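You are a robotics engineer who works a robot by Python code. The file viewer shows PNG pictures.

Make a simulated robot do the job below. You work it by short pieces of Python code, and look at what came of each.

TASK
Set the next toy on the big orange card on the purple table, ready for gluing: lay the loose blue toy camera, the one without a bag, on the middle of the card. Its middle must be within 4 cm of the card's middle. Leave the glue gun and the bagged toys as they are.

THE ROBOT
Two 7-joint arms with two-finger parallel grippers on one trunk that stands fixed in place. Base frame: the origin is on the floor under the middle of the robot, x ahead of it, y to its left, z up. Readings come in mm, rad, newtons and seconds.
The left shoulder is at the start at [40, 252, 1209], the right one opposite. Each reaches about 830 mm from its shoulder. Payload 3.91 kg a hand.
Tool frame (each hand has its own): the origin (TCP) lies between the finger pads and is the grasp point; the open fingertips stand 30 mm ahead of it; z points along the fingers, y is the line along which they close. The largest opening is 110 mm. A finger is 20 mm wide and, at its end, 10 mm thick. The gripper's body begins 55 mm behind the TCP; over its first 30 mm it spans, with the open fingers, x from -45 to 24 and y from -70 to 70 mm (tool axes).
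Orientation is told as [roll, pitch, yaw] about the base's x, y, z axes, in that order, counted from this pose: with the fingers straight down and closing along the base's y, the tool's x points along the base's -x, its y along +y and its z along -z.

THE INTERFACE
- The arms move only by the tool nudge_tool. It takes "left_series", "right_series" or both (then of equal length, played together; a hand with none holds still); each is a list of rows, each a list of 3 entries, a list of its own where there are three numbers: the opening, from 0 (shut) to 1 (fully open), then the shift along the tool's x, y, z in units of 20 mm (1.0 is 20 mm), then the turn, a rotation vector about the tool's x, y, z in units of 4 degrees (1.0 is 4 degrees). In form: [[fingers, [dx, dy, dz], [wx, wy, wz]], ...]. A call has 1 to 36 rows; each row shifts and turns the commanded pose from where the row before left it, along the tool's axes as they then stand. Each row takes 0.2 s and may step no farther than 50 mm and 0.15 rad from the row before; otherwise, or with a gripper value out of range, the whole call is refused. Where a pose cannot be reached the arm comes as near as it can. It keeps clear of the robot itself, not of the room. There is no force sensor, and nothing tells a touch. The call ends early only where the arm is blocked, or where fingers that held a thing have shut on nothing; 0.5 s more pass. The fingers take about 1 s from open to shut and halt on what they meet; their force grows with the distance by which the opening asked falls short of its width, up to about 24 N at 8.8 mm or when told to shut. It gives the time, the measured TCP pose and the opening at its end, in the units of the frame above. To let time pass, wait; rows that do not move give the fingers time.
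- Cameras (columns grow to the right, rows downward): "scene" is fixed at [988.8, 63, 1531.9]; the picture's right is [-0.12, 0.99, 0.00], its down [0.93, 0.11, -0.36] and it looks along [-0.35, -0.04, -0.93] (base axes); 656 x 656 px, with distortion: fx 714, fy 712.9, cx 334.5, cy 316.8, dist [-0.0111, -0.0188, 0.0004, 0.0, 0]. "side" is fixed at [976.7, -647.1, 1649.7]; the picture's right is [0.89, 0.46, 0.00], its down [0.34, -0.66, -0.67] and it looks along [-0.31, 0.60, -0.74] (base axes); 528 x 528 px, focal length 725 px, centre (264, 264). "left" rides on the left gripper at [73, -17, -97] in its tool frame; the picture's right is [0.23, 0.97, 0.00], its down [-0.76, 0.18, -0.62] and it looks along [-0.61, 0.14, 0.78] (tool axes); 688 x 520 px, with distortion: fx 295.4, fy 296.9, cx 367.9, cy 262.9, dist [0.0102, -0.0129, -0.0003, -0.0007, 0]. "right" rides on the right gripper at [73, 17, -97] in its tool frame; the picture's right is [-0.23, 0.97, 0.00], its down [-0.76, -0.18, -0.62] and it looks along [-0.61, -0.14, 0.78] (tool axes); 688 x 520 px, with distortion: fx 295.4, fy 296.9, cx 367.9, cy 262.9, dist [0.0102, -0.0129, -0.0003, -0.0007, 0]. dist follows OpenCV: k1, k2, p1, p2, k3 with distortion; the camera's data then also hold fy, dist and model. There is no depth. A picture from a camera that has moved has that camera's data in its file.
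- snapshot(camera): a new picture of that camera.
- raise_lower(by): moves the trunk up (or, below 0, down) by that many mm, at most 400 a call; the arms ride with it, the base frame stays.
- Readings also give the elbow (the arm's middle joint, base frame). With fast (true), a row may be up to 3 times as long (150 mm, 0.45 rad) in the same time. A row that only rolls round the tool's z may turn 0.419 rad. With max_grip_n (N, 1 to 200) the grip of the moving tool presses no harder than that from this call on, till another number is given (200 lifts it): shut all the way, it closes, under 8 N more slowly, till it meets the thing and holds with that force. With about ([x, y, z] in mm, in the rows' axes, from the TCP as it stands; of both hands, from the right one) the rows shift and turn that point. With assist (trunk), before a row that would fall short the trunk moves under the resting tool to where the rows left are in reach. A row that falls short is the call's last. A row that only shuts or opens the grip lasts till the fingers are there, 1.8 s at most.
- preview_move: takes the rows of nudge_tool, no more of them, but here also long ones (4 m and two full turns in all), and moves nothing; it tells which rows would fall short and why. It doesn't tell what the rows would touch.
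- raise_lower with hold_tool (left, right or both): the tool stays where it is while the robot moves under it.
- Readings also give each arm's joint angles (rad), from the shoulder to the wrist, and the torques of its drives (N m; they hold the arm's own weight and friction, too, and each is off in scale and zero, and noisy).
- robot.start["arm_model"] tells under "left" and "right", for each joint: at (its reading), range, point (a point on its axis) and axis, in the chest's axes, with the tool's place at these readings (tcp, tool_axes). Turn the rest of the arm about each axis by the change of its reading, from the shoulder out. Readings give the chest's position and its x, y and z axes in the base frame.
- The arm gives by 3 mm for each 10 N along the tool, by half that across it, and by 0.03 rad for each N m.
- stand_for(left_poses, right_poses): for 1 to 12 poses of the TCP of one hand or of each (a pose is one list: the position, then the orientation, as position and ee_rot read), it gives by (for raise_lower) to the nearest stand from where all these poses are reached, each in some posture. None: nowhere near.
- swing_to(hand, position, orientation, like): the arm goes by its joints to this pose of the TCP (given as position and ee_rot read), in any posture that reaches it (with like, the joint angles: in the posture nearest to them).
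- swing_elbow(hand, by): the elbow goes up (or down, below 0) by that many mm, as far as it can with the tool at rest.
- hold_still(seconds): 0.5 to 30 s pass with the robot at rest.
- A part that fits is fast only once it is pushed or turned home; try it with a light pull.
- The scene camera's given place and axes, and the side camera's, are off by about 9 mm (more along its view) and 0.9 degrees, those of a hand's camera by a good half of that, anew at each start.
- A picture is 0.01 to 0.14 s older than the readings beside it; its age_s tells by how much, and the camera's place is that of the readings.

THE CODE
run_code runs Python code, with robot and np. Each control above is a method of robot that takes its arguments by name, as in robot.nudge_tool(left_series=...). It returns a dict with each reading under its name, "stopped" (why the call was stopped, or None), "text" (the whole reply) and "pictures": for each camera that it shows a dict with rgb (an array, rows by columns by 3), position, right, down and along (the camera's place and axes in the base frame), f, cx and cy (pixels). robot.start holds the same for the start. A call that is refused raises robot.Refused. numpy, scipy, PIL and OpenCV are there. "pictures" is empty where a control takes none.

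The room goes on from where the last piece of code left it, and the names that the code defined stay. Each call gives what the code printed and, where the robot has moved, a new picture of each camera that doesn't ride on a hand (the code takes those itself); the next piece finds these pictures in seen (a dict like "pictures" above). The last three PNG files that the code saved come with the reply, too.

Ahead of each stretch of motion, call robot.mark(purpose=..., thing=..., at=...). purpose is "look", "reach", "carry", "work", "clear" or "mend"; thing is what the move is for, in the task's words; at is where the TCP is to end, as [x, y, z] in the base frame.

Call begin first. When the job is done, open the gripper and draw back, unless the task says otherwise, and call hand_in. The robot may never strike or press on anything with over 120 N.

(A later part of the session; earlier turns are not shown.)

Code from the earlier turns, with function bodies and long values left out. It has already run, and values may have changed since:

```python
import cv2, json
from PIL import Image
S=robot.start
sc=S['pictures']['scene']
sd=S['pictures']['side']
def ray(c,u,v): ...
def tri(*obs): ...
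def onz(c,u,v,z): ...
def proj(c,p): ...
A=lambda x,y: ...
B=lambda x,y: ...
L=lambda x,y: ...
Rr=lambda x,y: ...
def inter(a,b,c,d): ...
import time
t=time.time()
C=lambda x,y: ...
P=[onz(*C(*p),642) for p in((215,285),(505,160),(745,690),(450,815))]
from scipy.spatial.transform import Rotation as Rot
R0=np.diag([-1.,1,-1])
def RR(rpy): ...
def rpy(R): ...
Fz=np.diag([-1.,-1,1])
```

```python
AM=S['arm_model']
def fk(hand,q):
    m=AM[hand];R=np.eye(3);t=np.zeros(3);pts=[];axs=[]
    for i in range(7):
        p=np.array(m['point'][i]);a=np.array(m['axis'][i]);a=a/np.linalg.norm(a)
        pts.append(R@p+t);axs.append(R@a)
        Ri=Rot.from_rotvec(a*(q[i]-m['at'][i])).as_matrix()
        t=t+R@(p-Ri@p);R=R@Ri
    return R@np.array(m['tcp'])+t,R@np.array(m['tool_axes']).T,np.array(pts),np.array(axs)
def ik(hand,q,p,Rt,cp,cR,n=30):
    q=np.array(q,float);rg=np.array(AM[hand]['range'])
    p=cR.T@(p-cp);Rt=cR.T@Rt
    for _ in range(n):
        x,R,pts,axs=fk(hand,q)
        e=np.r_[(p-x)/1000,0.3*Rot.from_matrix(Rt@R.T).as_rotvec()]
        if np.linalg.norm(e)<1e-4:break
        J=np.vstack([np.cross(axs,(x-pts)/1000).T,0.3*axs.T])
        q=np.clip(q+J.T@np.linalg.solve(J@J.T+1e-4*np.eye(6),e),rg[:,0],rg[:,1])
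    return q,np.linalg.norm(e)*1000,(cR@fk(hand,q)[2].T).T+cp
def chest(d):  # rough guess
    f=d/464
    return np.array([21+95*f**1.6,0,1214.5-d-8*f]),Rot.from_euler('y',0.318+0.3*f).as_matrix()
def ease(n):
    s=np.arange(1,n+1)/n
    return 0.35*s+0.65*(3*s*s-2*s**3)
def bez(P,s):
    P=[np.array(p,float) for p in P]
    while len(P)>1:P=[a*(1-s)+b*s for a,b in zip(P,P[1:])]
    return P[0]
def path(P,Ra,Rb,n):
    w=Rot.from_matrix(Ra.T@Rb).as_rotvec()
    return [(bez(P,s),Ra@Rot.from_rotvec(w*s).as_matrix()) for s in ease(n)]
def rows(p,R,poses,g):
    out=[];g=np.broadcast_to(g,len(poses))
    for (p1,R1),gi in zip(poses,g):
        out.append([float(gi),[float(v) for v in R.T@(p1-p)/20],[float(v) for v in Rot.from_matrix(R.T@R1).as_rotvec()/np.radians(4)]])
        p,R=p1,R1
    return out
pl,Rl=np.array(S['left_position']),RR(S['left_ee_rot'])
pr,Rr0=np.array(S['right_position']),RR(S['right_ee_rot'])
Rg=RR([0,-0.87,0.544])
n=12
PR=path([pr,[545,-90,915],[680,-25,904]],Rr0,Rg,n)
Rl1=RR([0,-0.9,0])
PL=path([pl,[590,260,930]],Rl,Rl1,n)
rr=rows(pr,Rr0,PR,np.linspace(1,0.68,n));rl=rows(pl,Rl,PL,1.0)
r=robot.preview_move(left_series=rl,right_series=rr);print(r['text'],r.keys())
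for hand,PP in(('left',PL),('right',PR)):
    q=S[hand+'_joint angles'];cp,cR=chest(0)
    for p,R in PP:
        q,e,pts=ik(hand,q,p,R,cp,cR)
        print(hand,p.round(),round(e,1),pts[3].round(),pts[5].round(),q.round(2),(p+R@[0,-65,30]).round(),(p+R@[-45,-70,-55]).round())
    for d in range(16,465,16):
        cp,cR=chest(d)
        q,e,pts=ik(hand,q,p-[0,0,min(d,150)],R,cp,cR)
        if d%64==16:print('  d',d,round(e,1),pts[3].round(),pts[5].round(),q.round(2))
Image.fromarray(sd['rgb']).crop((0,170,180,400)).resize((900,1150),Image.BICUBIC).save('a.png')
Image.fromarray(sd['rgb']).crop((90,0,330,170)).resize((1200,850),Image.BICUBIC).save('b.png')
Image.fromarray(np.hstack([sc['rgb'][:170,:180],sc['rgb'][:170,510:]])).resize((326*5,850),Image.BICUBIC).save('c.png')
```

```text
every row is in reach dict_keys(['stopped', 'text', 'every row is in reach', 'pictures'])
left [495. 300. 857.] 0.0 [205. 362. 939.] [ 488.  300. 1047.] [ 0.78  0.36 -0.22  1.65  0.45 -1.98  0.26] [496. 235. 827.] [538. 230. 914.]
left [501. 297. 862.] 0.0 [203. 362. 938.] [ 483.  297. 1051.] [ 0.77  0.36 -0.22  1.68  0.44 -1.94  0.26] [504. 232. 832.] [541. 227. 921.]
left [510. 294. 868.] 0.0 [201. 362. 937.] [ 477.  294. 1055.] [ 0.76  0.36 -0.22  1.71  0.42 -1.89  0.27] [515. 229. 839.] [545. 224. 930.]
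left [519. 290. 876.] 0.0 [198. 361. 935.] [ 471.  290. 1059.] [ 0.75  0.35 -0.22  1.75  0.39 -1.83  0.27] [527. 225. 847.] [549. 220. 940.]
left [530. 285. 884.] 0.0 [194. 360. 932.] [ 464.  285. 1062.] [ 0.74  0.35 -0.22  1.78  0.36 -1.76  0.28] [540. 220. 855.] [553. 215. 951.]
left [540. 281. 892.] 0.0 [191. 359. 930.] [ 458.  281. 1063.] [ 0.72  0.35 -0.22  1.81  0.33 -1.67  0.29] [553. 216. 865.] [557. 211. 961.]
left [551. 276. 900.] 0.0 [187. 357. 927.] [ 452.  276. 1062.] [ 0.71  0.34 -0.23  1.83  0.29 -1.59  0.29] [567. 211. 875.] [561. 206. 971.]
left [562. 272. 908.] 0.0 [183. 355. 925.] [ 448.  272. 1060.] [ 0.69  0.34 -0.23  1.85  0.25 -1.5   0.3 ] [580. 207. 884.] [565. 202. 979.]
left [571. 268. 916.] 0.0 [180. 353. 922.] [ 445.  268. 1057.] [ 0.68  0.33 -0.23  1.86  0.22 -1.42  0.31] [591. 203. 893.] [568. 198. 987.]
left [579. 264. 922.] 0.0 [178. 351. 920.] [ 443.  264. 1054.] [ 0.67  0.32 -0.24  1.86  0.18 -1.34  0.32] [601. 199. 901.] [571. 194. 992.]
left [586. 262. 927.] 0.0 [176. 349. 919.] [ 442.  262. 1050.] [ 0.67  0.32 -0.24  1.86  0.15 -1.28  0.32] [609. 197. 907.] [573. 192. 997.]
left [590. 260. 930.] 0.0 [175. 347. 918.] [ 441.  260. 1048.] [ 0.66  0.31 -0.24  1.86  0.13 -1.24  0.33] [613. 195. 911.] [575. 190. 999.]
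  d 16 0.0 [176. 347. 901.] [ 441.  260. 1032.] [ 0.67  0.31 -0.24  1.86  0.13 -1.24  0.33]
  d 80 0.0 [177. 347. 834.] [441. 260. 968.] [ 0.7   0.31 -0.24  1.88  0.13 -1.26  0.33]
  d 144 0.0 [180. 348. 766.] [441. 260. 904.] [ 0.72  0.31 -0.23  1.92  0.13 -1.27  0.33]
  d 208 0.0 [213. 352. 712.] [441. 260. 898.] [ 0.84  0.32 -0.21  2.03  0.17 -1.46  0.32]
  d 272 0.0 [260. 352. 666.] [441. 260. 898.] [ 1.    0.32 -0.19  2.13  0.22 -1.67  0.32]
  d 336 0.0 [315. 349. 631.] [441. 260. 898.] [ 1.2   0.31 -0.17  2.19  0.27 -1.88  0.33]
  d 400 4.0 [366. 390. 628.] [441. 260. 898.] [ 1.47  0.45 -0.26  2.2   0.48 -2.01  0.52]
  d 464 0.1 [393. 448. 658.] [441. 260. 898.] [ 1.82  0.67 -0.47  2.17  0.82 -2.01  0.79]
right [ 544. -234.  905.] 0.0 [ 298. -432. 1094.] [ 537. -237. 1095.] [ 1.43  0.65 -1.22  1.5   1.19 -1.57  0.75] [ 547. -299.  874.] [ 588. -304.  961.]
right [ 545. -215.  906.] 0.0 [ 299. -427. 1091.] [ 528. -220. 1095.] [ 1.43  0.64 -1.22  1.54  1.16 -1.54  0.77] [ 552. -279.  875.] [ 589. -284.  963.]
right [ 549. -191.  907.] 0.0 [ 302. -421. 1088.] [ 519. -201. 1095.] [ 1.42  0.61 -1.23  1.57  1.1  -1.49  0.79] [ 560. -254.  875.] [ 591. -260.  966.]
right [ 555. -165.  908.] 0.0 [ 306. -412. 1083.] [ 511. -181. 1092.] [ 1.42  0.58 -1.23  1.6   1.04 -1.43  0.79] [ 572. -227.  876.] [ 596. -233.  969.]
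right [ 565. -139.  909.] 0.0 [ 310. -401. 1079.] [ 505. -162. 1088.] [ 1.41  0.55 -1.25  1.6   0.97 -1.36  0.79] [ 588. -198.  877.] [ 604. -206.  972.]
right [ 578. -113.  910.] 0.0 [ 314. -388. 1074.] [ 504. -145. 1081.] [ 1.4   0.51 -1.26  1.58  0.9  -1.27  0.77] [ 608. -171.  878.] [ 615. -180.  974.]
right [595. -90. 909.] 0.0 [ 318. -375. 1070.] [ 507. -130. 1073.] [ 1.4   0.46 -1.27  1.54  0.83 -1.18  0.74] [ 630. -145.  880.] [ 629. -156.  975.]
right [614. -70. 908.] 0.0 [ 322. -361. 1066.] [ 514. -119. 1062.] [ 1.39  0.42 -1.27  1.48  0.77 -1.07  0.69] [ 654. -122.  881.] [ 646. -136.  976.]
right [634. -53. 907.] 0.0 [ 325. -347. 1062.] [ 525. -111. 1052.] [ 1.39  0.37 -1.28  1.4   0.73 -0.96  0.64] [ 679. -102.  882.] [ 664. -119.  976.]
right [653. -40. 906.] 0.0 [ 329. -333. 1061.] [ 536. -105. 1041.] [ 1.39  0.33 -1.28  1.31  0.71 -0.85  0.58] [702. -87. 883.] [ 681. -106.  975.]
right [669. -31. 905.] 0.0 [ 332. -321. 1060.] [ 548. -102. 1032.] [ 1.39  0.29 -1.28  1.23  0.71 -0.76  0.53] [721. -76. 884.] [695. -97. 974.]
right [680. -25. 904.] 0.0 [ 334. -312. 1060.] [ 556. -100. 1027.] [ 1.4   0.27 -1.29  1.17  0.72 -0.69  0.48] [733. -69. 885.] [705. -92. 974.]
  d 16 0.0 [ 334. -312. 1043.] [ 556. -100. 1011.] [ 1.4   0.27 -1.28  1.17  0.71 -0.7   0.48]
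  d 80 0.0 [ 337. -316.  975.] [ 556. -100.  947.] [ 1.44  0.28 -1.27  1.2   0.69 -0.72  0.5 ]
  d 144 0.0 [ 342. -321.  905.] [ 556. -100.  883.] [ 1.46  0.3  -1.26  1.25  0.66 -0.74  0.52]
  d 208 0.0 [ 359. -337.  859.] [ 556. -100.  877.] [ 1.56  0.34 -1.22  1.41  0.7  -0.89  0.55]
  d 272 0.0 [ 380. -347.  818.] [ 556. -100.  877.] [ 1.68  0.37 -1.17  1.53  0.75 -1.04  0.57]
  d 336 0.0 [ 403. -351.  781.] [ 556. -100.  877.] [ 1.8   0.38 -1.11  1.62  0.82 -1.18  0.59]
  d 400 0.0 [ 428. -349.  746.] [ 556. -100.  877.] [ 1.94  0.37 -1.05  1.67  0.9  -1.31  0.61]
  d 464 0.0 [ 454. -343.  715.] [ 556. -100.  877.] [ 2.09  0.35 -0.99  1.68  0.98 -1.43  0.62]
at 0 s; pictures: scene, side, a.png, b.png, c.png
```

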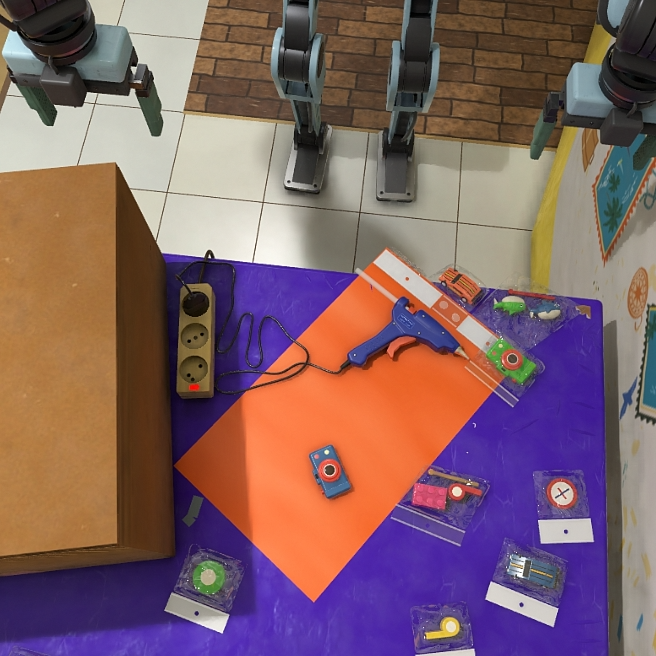

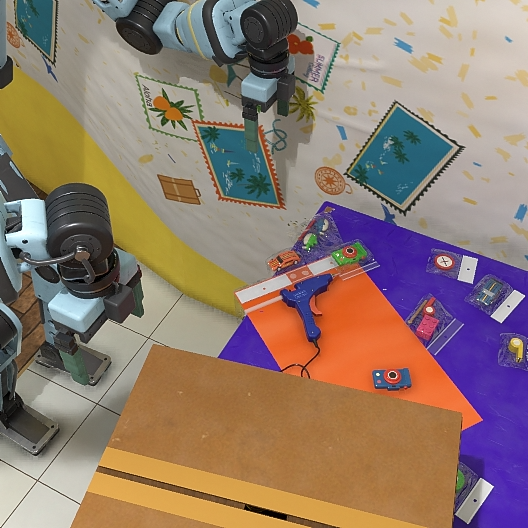

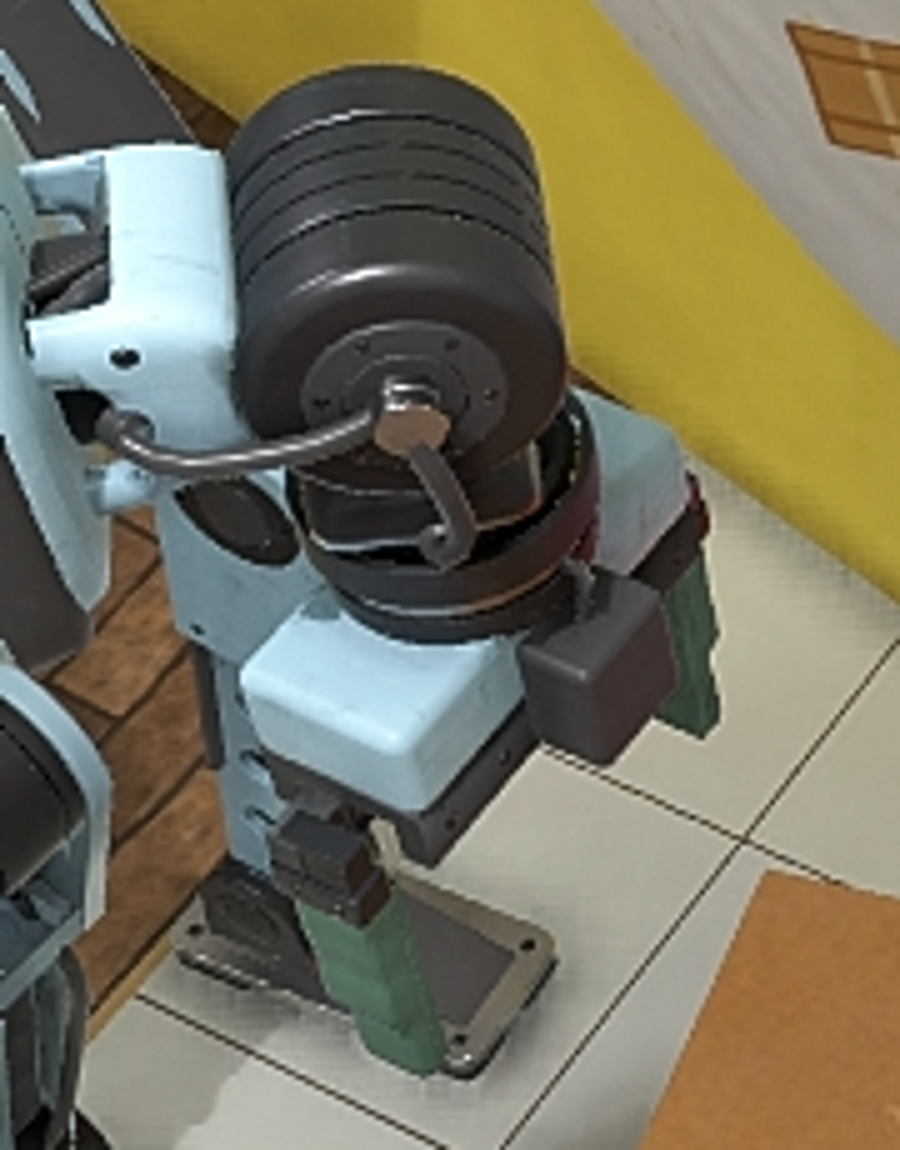

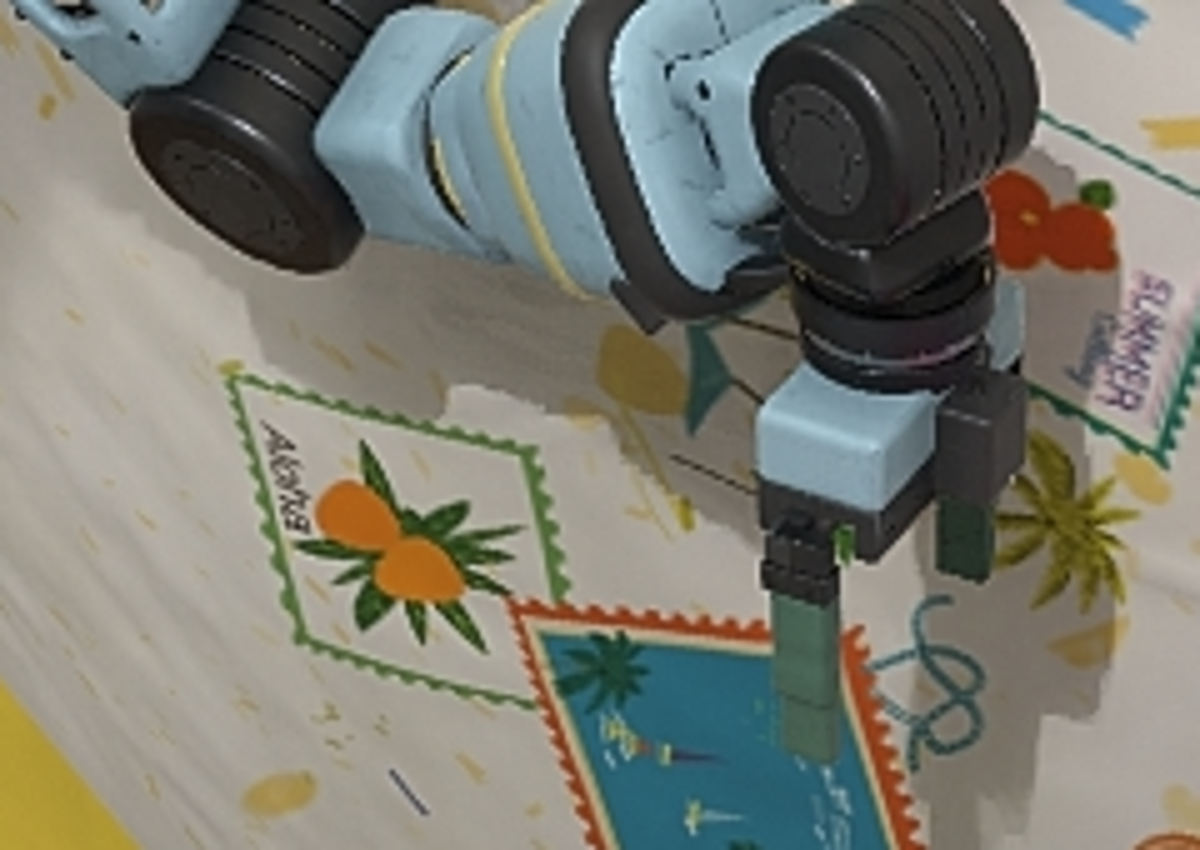

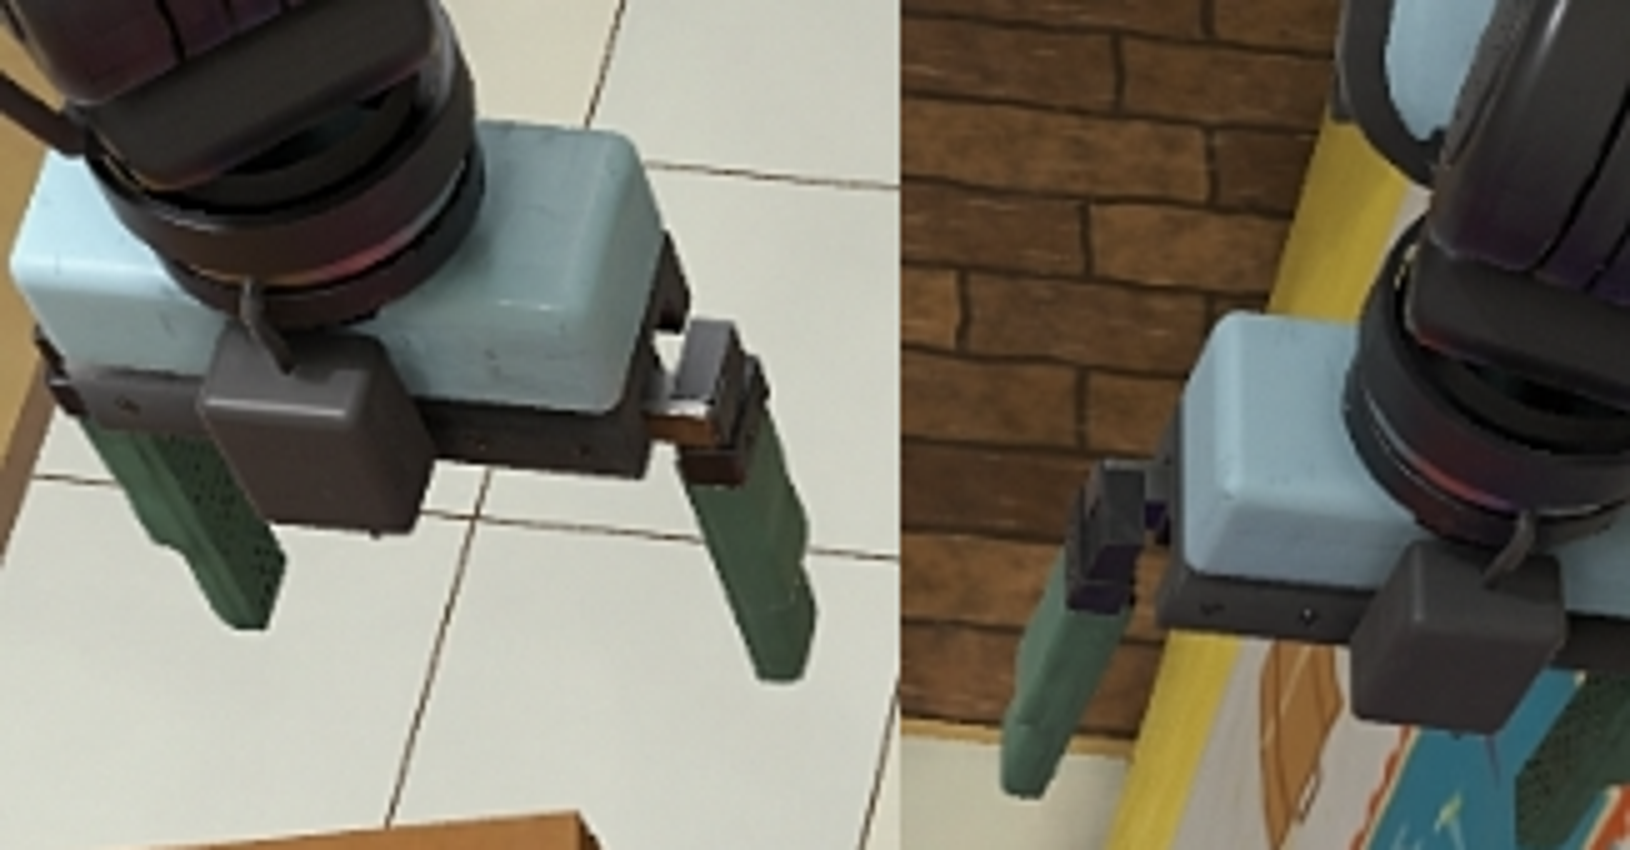

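```python
n=14
PR=path([pr,[520,-120,920],[545,-30,920],[665,15,904]],Rr0,Rg,n)
PL=path([pl,[580,270,870],[640,235,955]],Rl,RR([0,-1.25,0]),n)
rr=rows(pr,Rr0,PR,np.linspace(0.97,0.68,n));rl=rows(pl,Rl,PL,1.0)
print(max(np.linalg.norm(r[1])*20 for r in rr+rl),max(np.linalg.norm(r[2])*0.0698 for r in rr+rl))
print([ (p+R@[-10,-65,30]).round().tolist() for p,R in PR])
pv=robot.preview_move(left_series=rl,right_series=rr);print(pv['text'])
if pv['text'].startswith('every'):
    robot.mark(purpose='reach',thing='loose blue toy camera',at=[665,15,904])
    r1=robot.nudge_tool(left_series=rl,right_series=rr);print(r1['text'])
    h1=robot.snapshot(camera='right')['pictures']['right']
    Image.fromarray(h1['rgb']).resize((1376,1040),Image.LANCZOS).save('a.png')
```

```text
27.70519208909724 0.11768916430705612
[[553.0, -299.0, 875.0], [554.0, -279.0, 877.0], [555.0, -255.0, 880.0], [559.0, -227.0, 882.0], [565.0, -198.0, 885.0], [575.0, -169.0, 887.0], [588.0, -141.0, 889.0], [605.0, -114.0, 891.0], [625.0, -91.0, 892.0], [648.0, -71.0, 893.0], [670.0, -54.0, 893.0], [692.0, -41.0, 893.0], [711.0, -31.0, 893.0], [724.0, -25.0, 892.0]]
every row is in reach
clock: 3.3
left_position: [639.5, 236.8, 954.9]
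left_ee_rot: [0.005, -1.247, -0.002]
left_finger_gap: 110.3
left_joint angles: [0.67, 0.216, -0.257, 1.728, -0.096, -0.817, 0.393]
left_joint torques: [14.08, 1.87, 2.48, 8.1, -0.3, 0.87, 0.03]
left_elbow: [181.6, 313.0, 911.2]
right_position: [666.1, 16.8, 902.6]
right_ee_rot: [-0.002, -0.868, 0.548]
right_finger_gap: 74.5
right_joint angles: [1.398, 0.194, -1.316, 1.164, 0.634, -0.73, 0.585]
right_joint torques: [20.75, -0.75, 7.57, 2.65, -0.02, 0.91, 0.0]
right_elbow: [333.5, -287.0, 1059.7]
left joints allow a turn about the tool's z of: [5.411, -1.222]
right joints allow a turn about the tool's z of: [3.142, -5.061]
trunk travel left (down, up): [-464.0, 50.0]
chest position: [21.3, -0.1, 1214.4]
chest axes: [[0.9499, 0.0, -0.3126], [0.0, 1.0, -0.0001], [0.3126, 0.0001, 0.9499]]
at 3 s; pictures: scene, side, a.png
```

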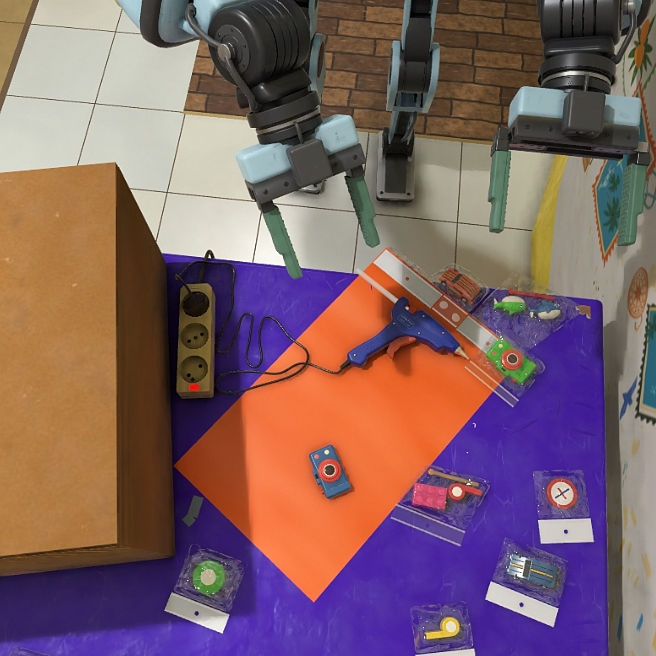

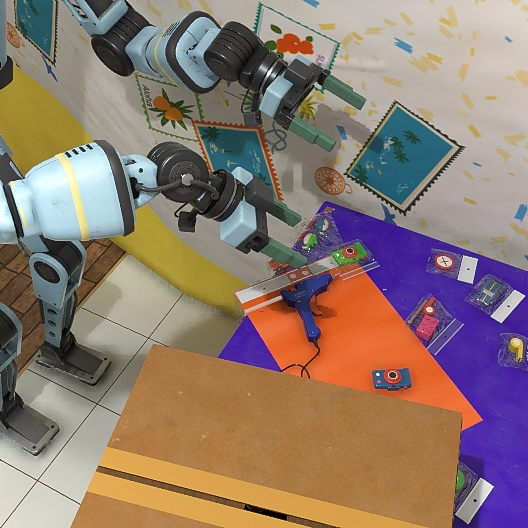

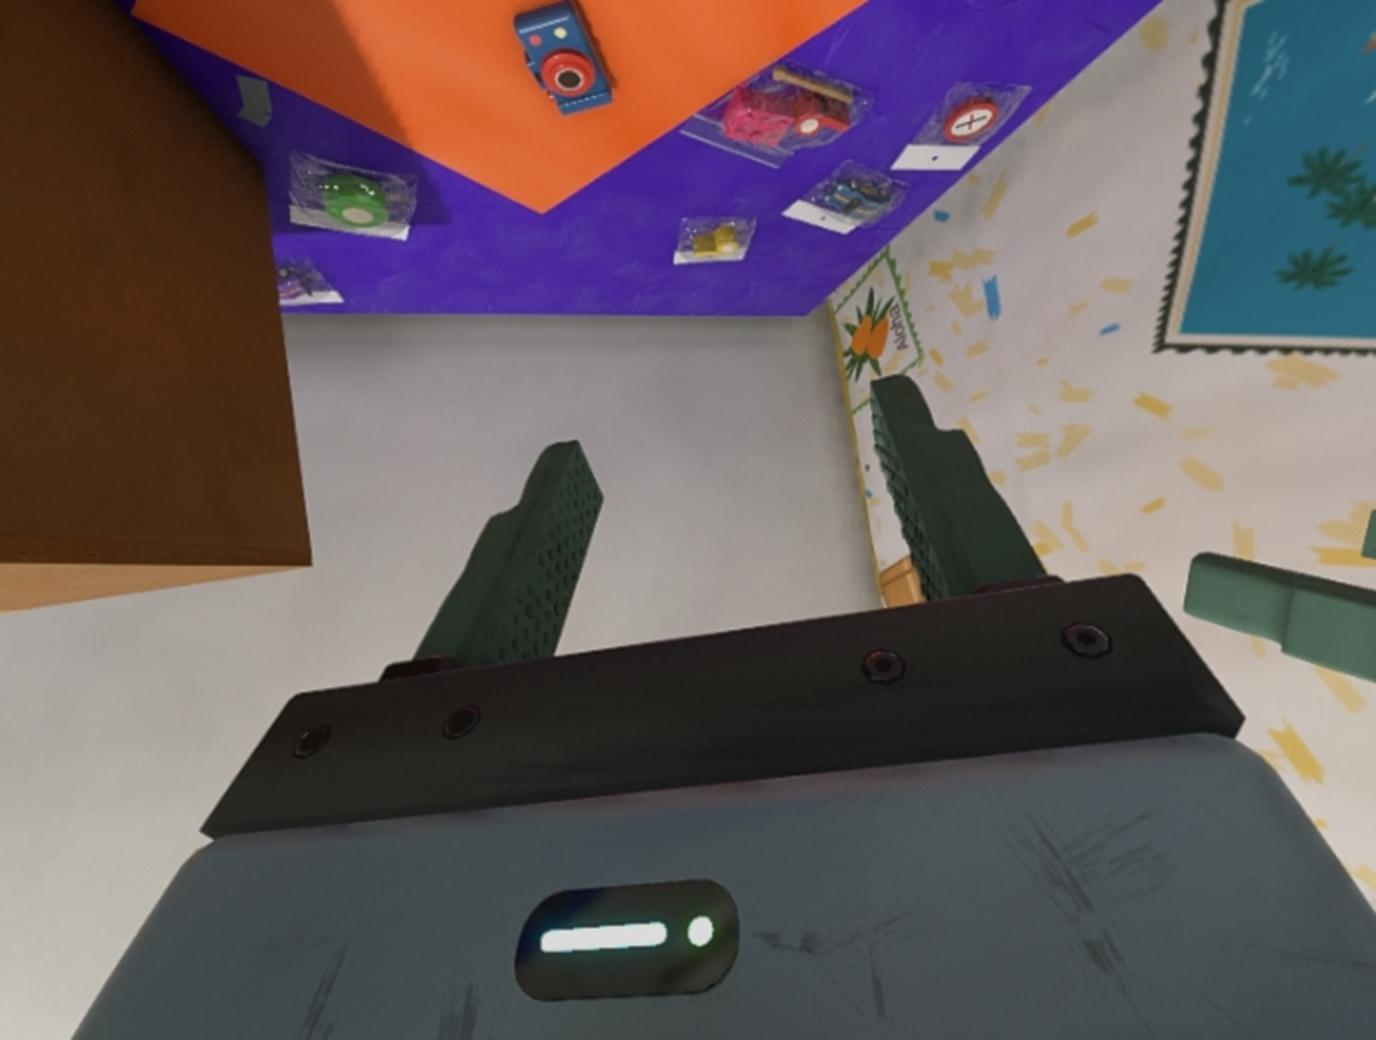

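```python
sc1=seen['scene'];sd1=seen['side']
hl1=robot.snapshot(camera='left')['pictures']['left']
def boxclear(pts):
    c=np.array([592,-221.]);u=np.array([384,91.]);u/=np.linalg.norm(u);v=np.array([u[1],-u[0]])
    best=1e9;bt=1e9
    for s in np.linspace(0,1,21):
        p=pts[3]*(1-s)+pts[5]*s;rad=np.interp(s,[0,.25,.55,.75,.8,1],[60,50,66,70,60,65])
        a=(p[:2]-c)@u;b=(p[:2]-c)@v
        best=min(best,np.linalg.norm([min(a,0),min(b,0),max(p[2]-880,0)])-rad)
        bt=min(bt,np.linalg.norm([min(p[0]-578,0),max(p[2]-632,0)])-rad)
    return round(best),round(bt)
for hand in('left','right'):
    q=r1[hand+'_joint angles'];p=np.array(r1[hand+'_position']);R=RR(r1[hand+'_ee_rot'])
    for d in range(16,465,16):
        cp,cR=chest(d)
        q,e,pts=ik(hand,q,p-[0,0,max(d-314,0)],R,cp,cR)
        if d%64==16:print('  d',d,round(e,1),pts[3].round(),pts[5].round(),q.round(2),boxclear(pts))
p=p-[0,0,150]
for tgt in ([835,29,660],[753,49,660]):
    for s in np.linspace(0.1,1,10):
        q,e,pts=ik('right',q,p+(tgt-p)*s,R,cp,cR)
        print(round(e,1),pts[3].round(),pts[5].round(),q.round(2),boxclear(pts))
    p=np.array(tgt,float)
im=cv2.resize(sd1['rgb'][120:290,120:330],None,fx=6,fy=6,interpolation=cv2.INTER_CUBIC)
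p=np.array(r1['right_position'])
for t in ([73,17,-97],[0,37,30],[0,-37,30],[0,0,-190]):
    u=(proj(sd1,p+R@t)-[120,120]+.5)*6;cv2.circle(im,(int(u[0]),int(u[1])),5,(255,0,0),2)
Image.fromarray(im).save('a.png')
Image.fromarray(hl1['rgb']).resize((1376,1040),Image.LANCZOS).save('b.png')
```

```text
d 16 0.0 [186. 318. 898.] [ 459.  236. 1015.] [ 0.7   0.22 -0.26  1.76 -0.08 -0.87  0.38] (430, 330)
  d 80 0.0 [215. 322. 847.] [ 459.  236. 1015.] [ 0.83  0.24 -0.25  1.87 -0.02 -1.06  0.35] (430, 315)
  d 144 0.0 [254. 323. 802.] [ 459.  236. 1015.] [ 0.98  0.24 -0.23  1.95  0.03 -1.25  0.32] (430, 290)
  d 208 0.0 [299. 321. 766.] [ 459.  236. 1015.] [ 1.16  0.23 -0.22  2.01  0.08 -1.43  0.29] (430, 249)
  d 272 0.0 [347. 316. 739.] [ 459.  236. 1015.] [ 1.36  0.21 -0.2   2.03  0.11 -1.61  0.27] (430, 195)
  d 336 0.1 [383. 313. 704.] [459. 236. 993.] [ 1.51  0.2  -0.19  2.04  0.14 -1.73  0.26] (424, 148)
  d 400 0.1 [399. 313. 636.] [459. 236. 929.] [ 1.55  0.2  -0.19  2.1   0.14 -1.79  0.27] (414, 119)
  d 464 0.0 [418. 313. 569.] [459. 236. 865.] [ 1.58  0.2  -0.18  2.16  0.14 -1.85  0.27] (411, 96)
  d 16 0.0 [ 340. -290. 1048.] [ 542.  -58. 1025.] [ 1.43  0.2  -1.31  1.2   0.65 -0.76  0.59] (139, 330)
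  d 80 0.0 [ 354. -302. 1008.] [ 542.  -58. 1025.] [ 1.55  0.24 -1.26  1.32  0.7  -0.9   0.59] (128, 328)
  d 144 0.0 [ 371. -309.  970.] [ 542.  -58. 1025.] [ 1.67  0.26 -1.21  1.41  0.77 -1.04  0.59] (115, 318)
  d 208 0.0 [ 389. -310.  934.] [ 542.  -58. 1025.] [ 1.8   0.26 -1.15  1.47  0.84 -1.16  0.6 ] (100, 296)
  d 272 0.0 [ 408. -307.  901.] [ 542.  -58. 1025.] [ 1.94  0.24 -1.09  1.49  0.91 -1.28  0.59] (85, 259)
  d 336 0.1 [ 425. -304.  858.] [ 542.  -58. 1003.] [ 2.05  0.23 -1.05  1.51  0.95 -1.37  0.6 ] (63, 213)
  d 400 0.1 [ 442. -309.  789.] [542. -58. 939.] [ 2.08  0.25 -1.03  1.59  0.94 -1.41  0.65] (41, 148)
  d 464 0.1 [ 461. -313.  720.] [542. -58. 875.] [ 2.11  0.26 -1.02  1.66  0.93 -1.45  0.69] (33, 87)
0.0 [ 461. -309.  716.] [559. -57. 866.] [ 2.1   0.25 -1.03  1.6   0.92 -1.41  0.65] (26, 84)
0.0 [ 462. -304.  713.] [576. -56. 857.] [ 2.09  0.23 -1.04  1.54  0.92 -1.37  0.62] (20, 81)
0.0 [ 463. -298.  710.] [593. -55. 848.] [ 2.08  0.22 -1.05  1.47  0.91 -1.33  0.58] (15, 79)
0.0 [ 463. -292.  708.] [610. -54. 838.] [ 2.07  0.2  -1.06  1.4   0.91 -1.28  0.54] (10, 77)
0.0 [ 464. -284.  706.] [627. -52. 829.] [ 2.07  0.17 -1.06  1.32  0.91 -1.24  0.49] (7, 74)
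0.0 [ 465. -275.  705.] [644. -51. 820.] [ 2.07  0.15 -1.06  1.24  0.91 -1.19  0.44] (6, 68)
0.0 [ 465. -264.  705.] [660. -50. 811.] [ 2.07  0.12 -1.07  1.14  0.92 -1.14  0.39] (5, 62)
0.0 [ 466. -252.  706.] [677. -49. 801.] [ 2.07  0.08 -1.07  1.04  0.93 -1.09  0.33] (7, 57)
0.0 [ 465. -237.  708.] [694. -47. 792.] [ 2.08  0.03 -1.06  0.91  0.95 -1.04  0.26] (11, 54)
0.1 [ 464. -218.  713.] [711. -46. 783.] [ 2.09 -0.02 -1.06  0.76  0.98 -0.99  0.17] (19, 52)
0.0 [ 465. -226.  708.] [703. -44. 783.] [ 2.08  0.   -1.06  0.83  0.96 -1.01  0.22] (17, 49)
0.0 [ 465. -233.  704.] [695. -42. 783.] [ 2.07  0.02 -1.07  0.9   0.94 -1.03  0.27] (15, 47)
0.0 [ 465. -239.  701.] [687. -40. 783.] [ 2.06  0.04 -1.08  0.96  0.92 -1.04  0.31] (15, 46)
0.0 [ 465. -244.  698.] [678. -38. 783.] [ 2.05  0.06 -1.08  1.01  0.91 -1.06  0.34] (14, 45)
0.0 [ 465. -249.  695.] [670. -36. 783.] [ 2.04  0.07 -1.09  1.07  0.89 -1.08  0.38] (15, 44)
0.0 [ 464. -253.  692.] [662. -34. 783.] [ 2.03  0.08 -1.09  1.12  0.88 -1.1   0.41] (16, 43)
0.0 [ 464. -257.  690.] [654. -32. 783.] [ 2.02  0.1  -1.1   1.16  0.87 -1.11  0.44] (17, 43)
0.0 [ 464. -261.  688.] [646. -30. 783.] [ 2.02  0.11 -1.1   1.21  0.86 -1.13  0.47] (18, 43)
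0.0 [ 463. -264.  686.] [637. -28. 783.] [ 2.01  0.12 -1.11  1.25  0.84 -1.15  0.5 ] (20, 43)
0.0 [ 463. -267.  684.] [629. -26. 783.] [ 2.01  0.12 -1.11  1.29  0.83 -1.17  0.53] (22, 43)
at 3 s; pictures: a.png, b.png
```

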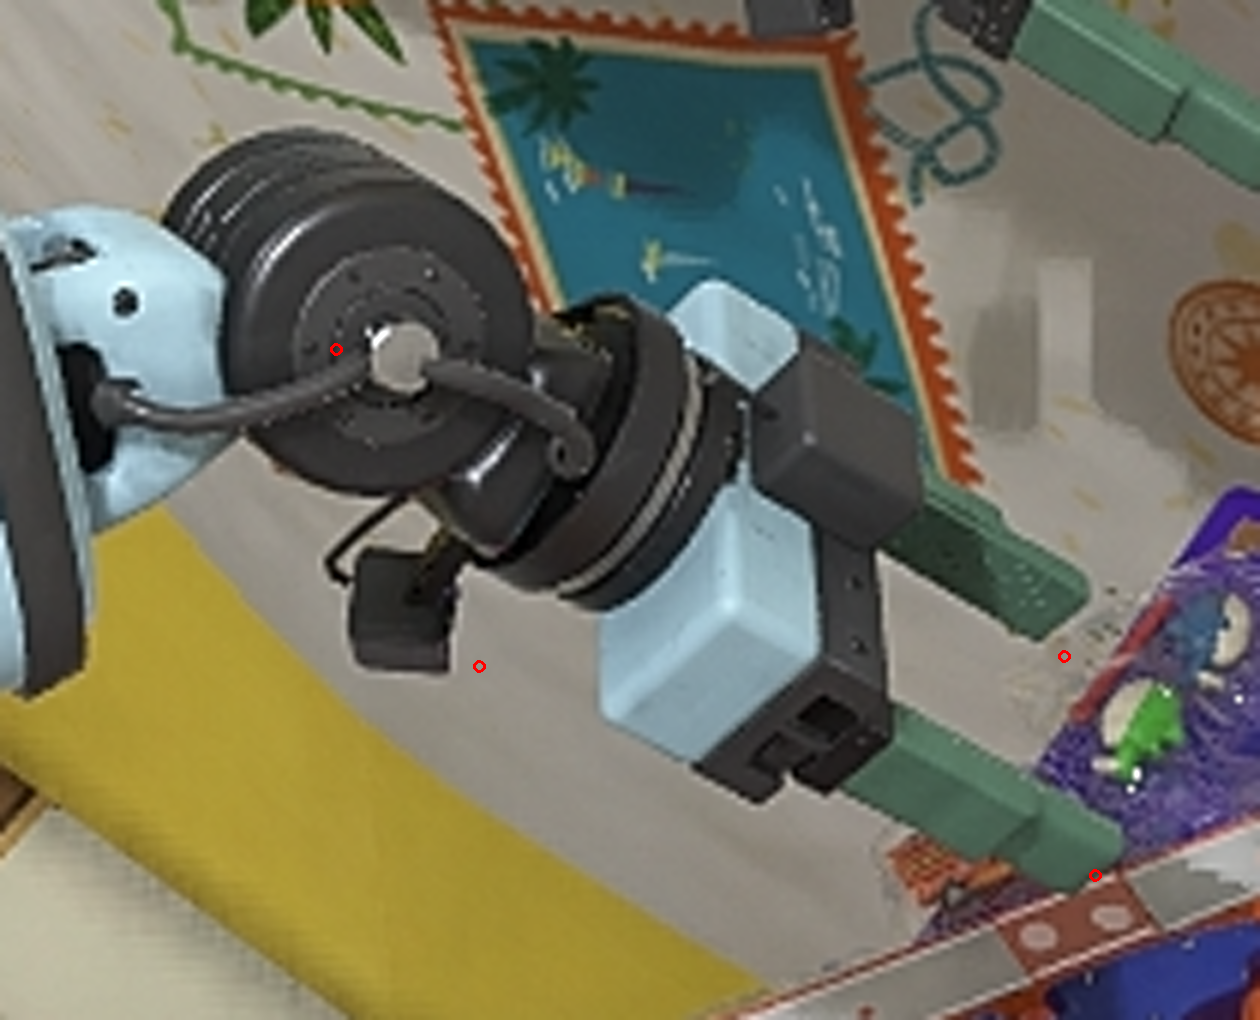

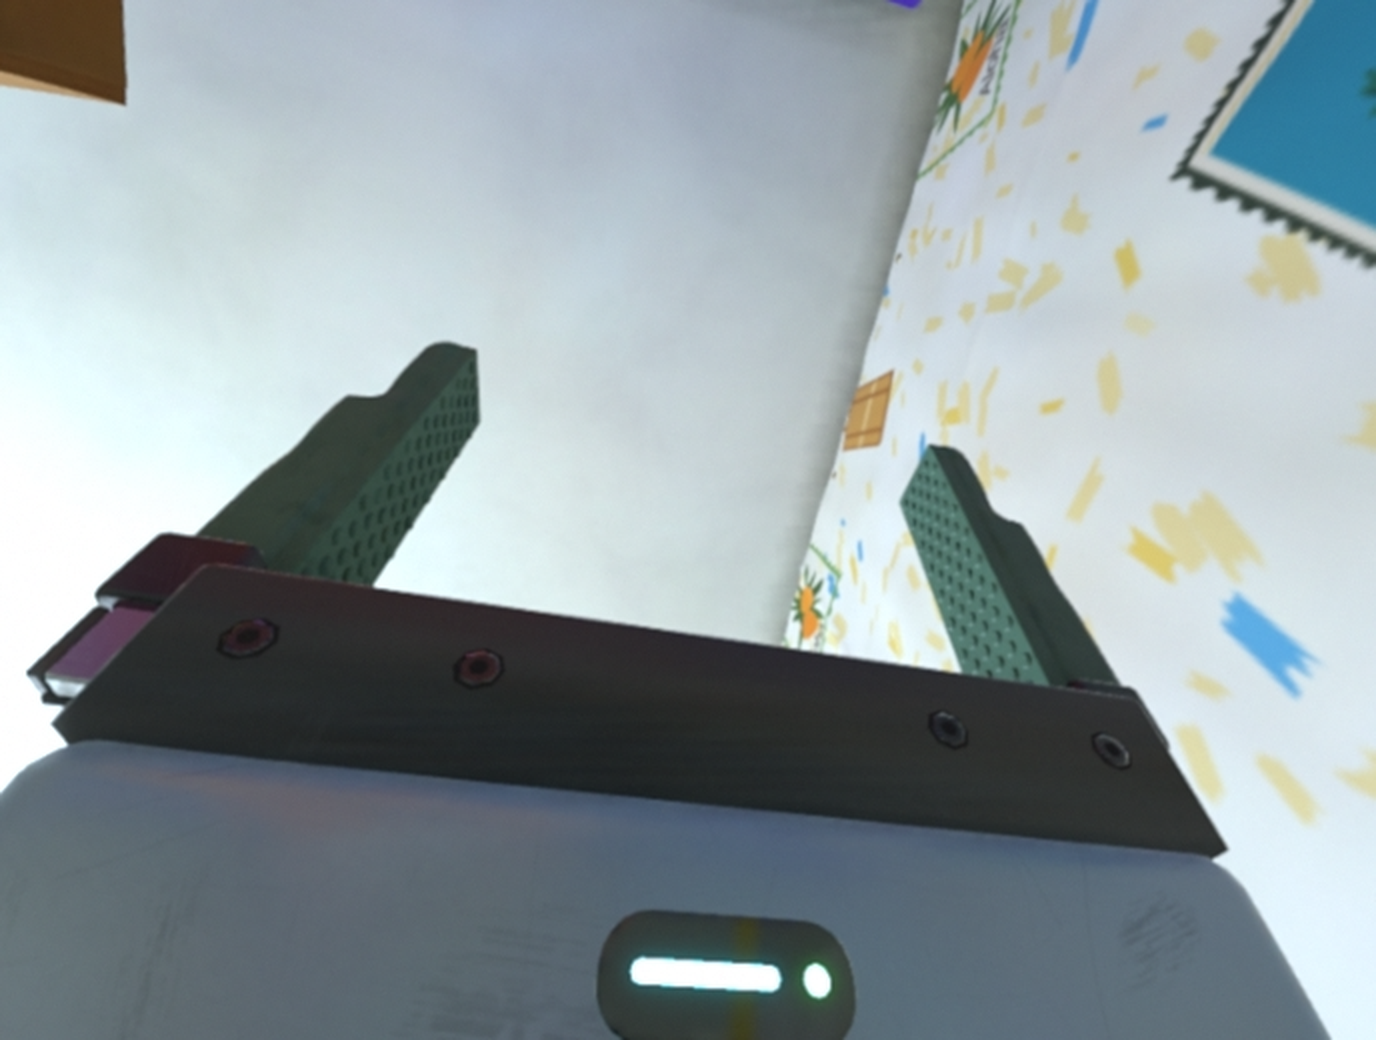

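```python
robot.mark(purpose='reach',thing='loose blue toy camera',at=[666,17,903])
r2=robot.raise_lower(by=-310,hold_tool='both');print(r2['text'])
```

```text
clock: 8.5
left_position: [639.3, 236.7, 955.3]
left_ee_rot: [0.003, -1.253, -0.003]
left_finger_gap: 110.3
left_joint angles: [1.669, 0.194, -0.182, 2.119, 0.127, -1.773, 0.258]
left_joint torques: [16.23, 1.15, 2.41, 3.16, -0.2, 0.91, 0.1]
left_elbow: [394.0, 312.8, 723.9]
right_position: [665.6, 13.7, 903.5]
right_ee_rot: [-0.002, -0.872, 0.548]
right_finger_gap: 74.5
right_joint angles: [2.182, 0.243, -0.998, 1.611, 0.901, -1.431, 0.635]
right_joint torques: [19.08, -0.86, 7.85, 0.62, -0.37, 0.88, -0.02]
right_elbow: [444.2, -308.3, 871.5]
trunk travel left (down, up): [-154.0, 360.0]
chest position: [98.3, 0.7, 904.7]
chest axes: [[0.7473, 0.0, -0.6645], [0.0, 1.0, 0.0], [0.6645, 0.0, 0.7473]]
at 8 s; pictures: scene, side
```

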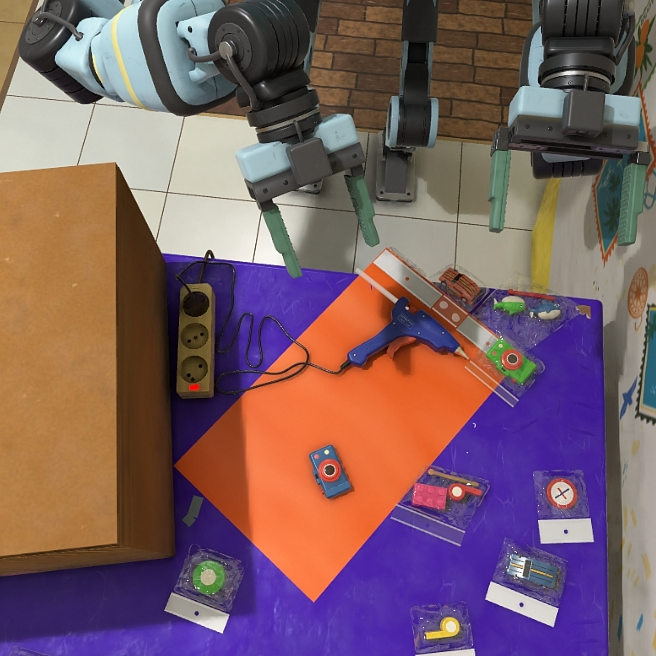

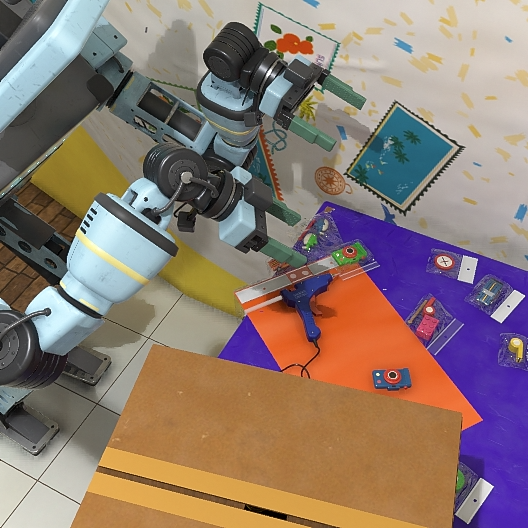

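```python
for z in (1000,900,800,700,600,500):
    lo,hi=800,1000;best=None
    for i in range(7):
        m=(lo+hi)/2
        r=robot.stand_for(right_poses=[[m,-252,z-190*np.cos(1.0),0,-1.0,0]])['by']
        if r is None: hi=m
        else: lo=m;best=r
    print(z,'wrist x',round(lo-190*np.sin(1.0)),best)
for pitch in (-0.7,-0.75,-0.8,-0.87,-0.95):
    R=RR([0,pitch,0.544]);p=np.array([854,41,630+3+10*np.sin(-pitch)])-27*R[:,2]
    print(pitch,robot.stand_for(right_poses=[list(p)+list(rpy(R))])['by'])
def chest(d):
    f=d/310
    return np.array([21.3+77*f,0,1214.5-d]),Rot.from_euler('y',0.318+0.409*f).as_matrix()
def swing(hand,q,p,R,cp,cR,by):
    q,e,pts=ik(hand,q,p,R,cp,cR);z1=pts[3][2]+by
    for _ in range(300):
        x,_,pt,axs=fk(hand,q)
        J=np.vstack([np.cross(axs,(x-pt)/1000).T,axs.T]);nv=np.linalg.svd(J)[2][-1]
        if ((cR@fk(hand,q+0.01*nv)[2][3]+cp)[2]-pts[3][2])*by<0:nv=-nv
        if (z1-pts[3][2])*np.sign(by)<=0.5:break
        q,e,pts=ik(hand,q+0.01*nv,p,R,cp,cR)
    return q,pts
for D in (420,464):
  for by in (0,-30,-50,-70,-90):
    q=r2['right_joint angles'];p=np.array(r2['right_position']);R=RR(r2['right_ee_rot'])
    q,pts=swing('right',q,p,R,*chest(310),by);out=[pts[3].round()]
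    for d in np.linspace(320,D,10):
        cp,cR=chest(d);q,e,pts=ik('right',q,p-[0,0,d-310],R,cp,cR)
    p=p-[0,0,D-310];out.append(boxclear(pts))
    for tgt in ([835,29,660],[753,49,660]):
        cl=[]
        for s in np.linspace(0.1,1,10):
            q,e,pts=ik('right',q,p+(tgt-p)*s,R,cp,cR);cl.append(boxclear(pts))
        out+=[np.min(cl,0),round(e,1),pts[3].round(),q.round(2)]
        p=np.array(tgt,float)
    print(D,by,*out)
q=r2['left_joint angles'];p=np.array(r2['left_position']);R=RR(r2['left_ee_rot'])
for d in np.linspace(320,464,6):
    q,e,pts=ik('left',q,p-[0,0,d-310],R,*chest(d));print(d,pts[3].round(),q.round(2),boxclear(pts))
```

```text
1000 wrist x 715 0.0
900 wrist x 745 -100.0
800 wrist x 756 -100.0
700 wrist x 749 -100.0
600 wrist x 728 -100.0
500 wrist x 687 -100.0
-0.7 None
-0.75 None
-0.8 None
-0.87 -100.0
-0.95 -100.0
420 0 [ 442. -308.  869.] (31, 101) [ 2 57] 0.0 [ 467. -227.  724.] [ 2.23  0.   -1.03  0.85  0.87 -0.95  0.21] [12 46] 0.0 [ 460. -269.  691.] [ 2.13  0.13 -1.08  1.34  0.72 -1.14  0.53]
420 -30 [ 442. -286.  839.] (37, 82) [10 50] 0.0 [ 464. -217.  710.] [ 2.18 -0.04 -0.88  0.85  0.76 -1.01  0.15] [19 36] 0.0 [ 453. -252.  666.] [ 2.04  0.07 -0.93  1.34  0.62 -1.21  0.43]
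420 -50 [ 439. -267.  819.] (44, 73) [18 45] 0.0 [ 461. -208.  701.] [ 2.14 -0.07 -0.77  0.85  0.67 -1.04  0.11] [25 30] 0.0 [ 447. -238.  651.] [ 1.99  0.02 -0.82  1.34  0.55 -1.26  0.36]
420 -70 [ 434. -242.  799.] (53, 70) [28 40] 0.0 [ 457. -197.  693.] [ 2.1  -0.11 -0.64  0.85  0.57 -1.08  0.05] [33 25] 0.0 [ 438. -219.  634.] [ 1.92 -0.04 -0.7   1.34  0.46 -1.31  0.27]
420 -90 [ 425. -206.  779.] (68, 75) [41 36] 0.0 [ 451. -181.  684.] [ 2.07 -0.17 -0.48  0.85  0.44 -1.11 -0.03] [44 20] 0.0 [ 425. -191.  619.] [ 1.86 -0.14 -0.55  1.34  0.34 -1.36  0.15]
464 0 [ 442. -308.  869.] (27, 63) [-2 40] 0.0 [ 480. -232.  696.] [ 2.34  0.02 -0.99  0.92  0.87 -1.05  0.24] [ 6 32] 0.0 [ 475. -268.  666.] [ 2.25  0.12 -1.04  1.38  0.75 -1.24  0.53]
464 -30 [ 442. -286.  839.] (33, 50) [ 7 31] 0.0 [ 477. -221.  681.] [ 2.28 -0.03 -0.85  0.92  0.76 -1.11  0.18] [14 21] 0.0 [ 470. -250.  642.] [ 2.16  0.07 -0.89  1.38  0.65 -1.31  0.44]
464 -50 [ 439. -267.  819.] (40, 48) [14 25] 0.0 [ 474. -212.  672.] [ 2.24 -0.06 -0.74  0.92  0.67 -1.14  0.14] [20 14] 0.0 [ 464. -236.  626.] [ 2.11  0.01 -0.79  1.38  0.57 -1.36  0.38]
464 -70 [ 434. -242.  799.] (51, 51) [25 20] 0.0 [ 470. -199.  662.] [ 2.21 -0.11 -0.62  0.92  0.57 -1.18  0.08] [29  9] 0.0 [ 456. -215.  609.] [ 2.04 -0.05 -0.67  1.38  0.48 -1.41  0.29]
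464 -90 [ 425. -206.  779.] (66, 58) [39 15] 0.0 [ 465. -181.  653.] [ 2.17 -0.17 -0.46  0.92  0.43 -1.22 -0.  ] [41  4] 0.0 [ 445. -187.  594.] [ 1.98 -0.15 -0.53  1.38  0.35 -1.46  0.17]
320.0 [397. 311. 711.] [ 1.68  0.19 -0.18  2.12  0.13 -1.78  0.26] (428, 137)
348.8 [404. 311. 681.] [ 1.71  0.19 -0.18  2.15  0.13 -1.8   0.26] (421, 121)
377.6 [410. 311. 651.] [ 1.75  0.19 -0.17  2.17  0.13 -1.82  0.26] (416, 109)
406.4 [416. 310. 622.] [ 1.79  0.19 -0.17  2.19  0.13 -1.84  0.26] (413, 102)
435.2 [423. 310. 592.] [ 1.82  0.19 -0.17  2.21  0.13 -1.86  0.26] (412, 95)
464.0 [429. 309. 562.] [ 1.86  0.19 -0.16  2.23  0.13 -1.88  0.26] (412, 87)
at 8 s; pictures: scene, side
```

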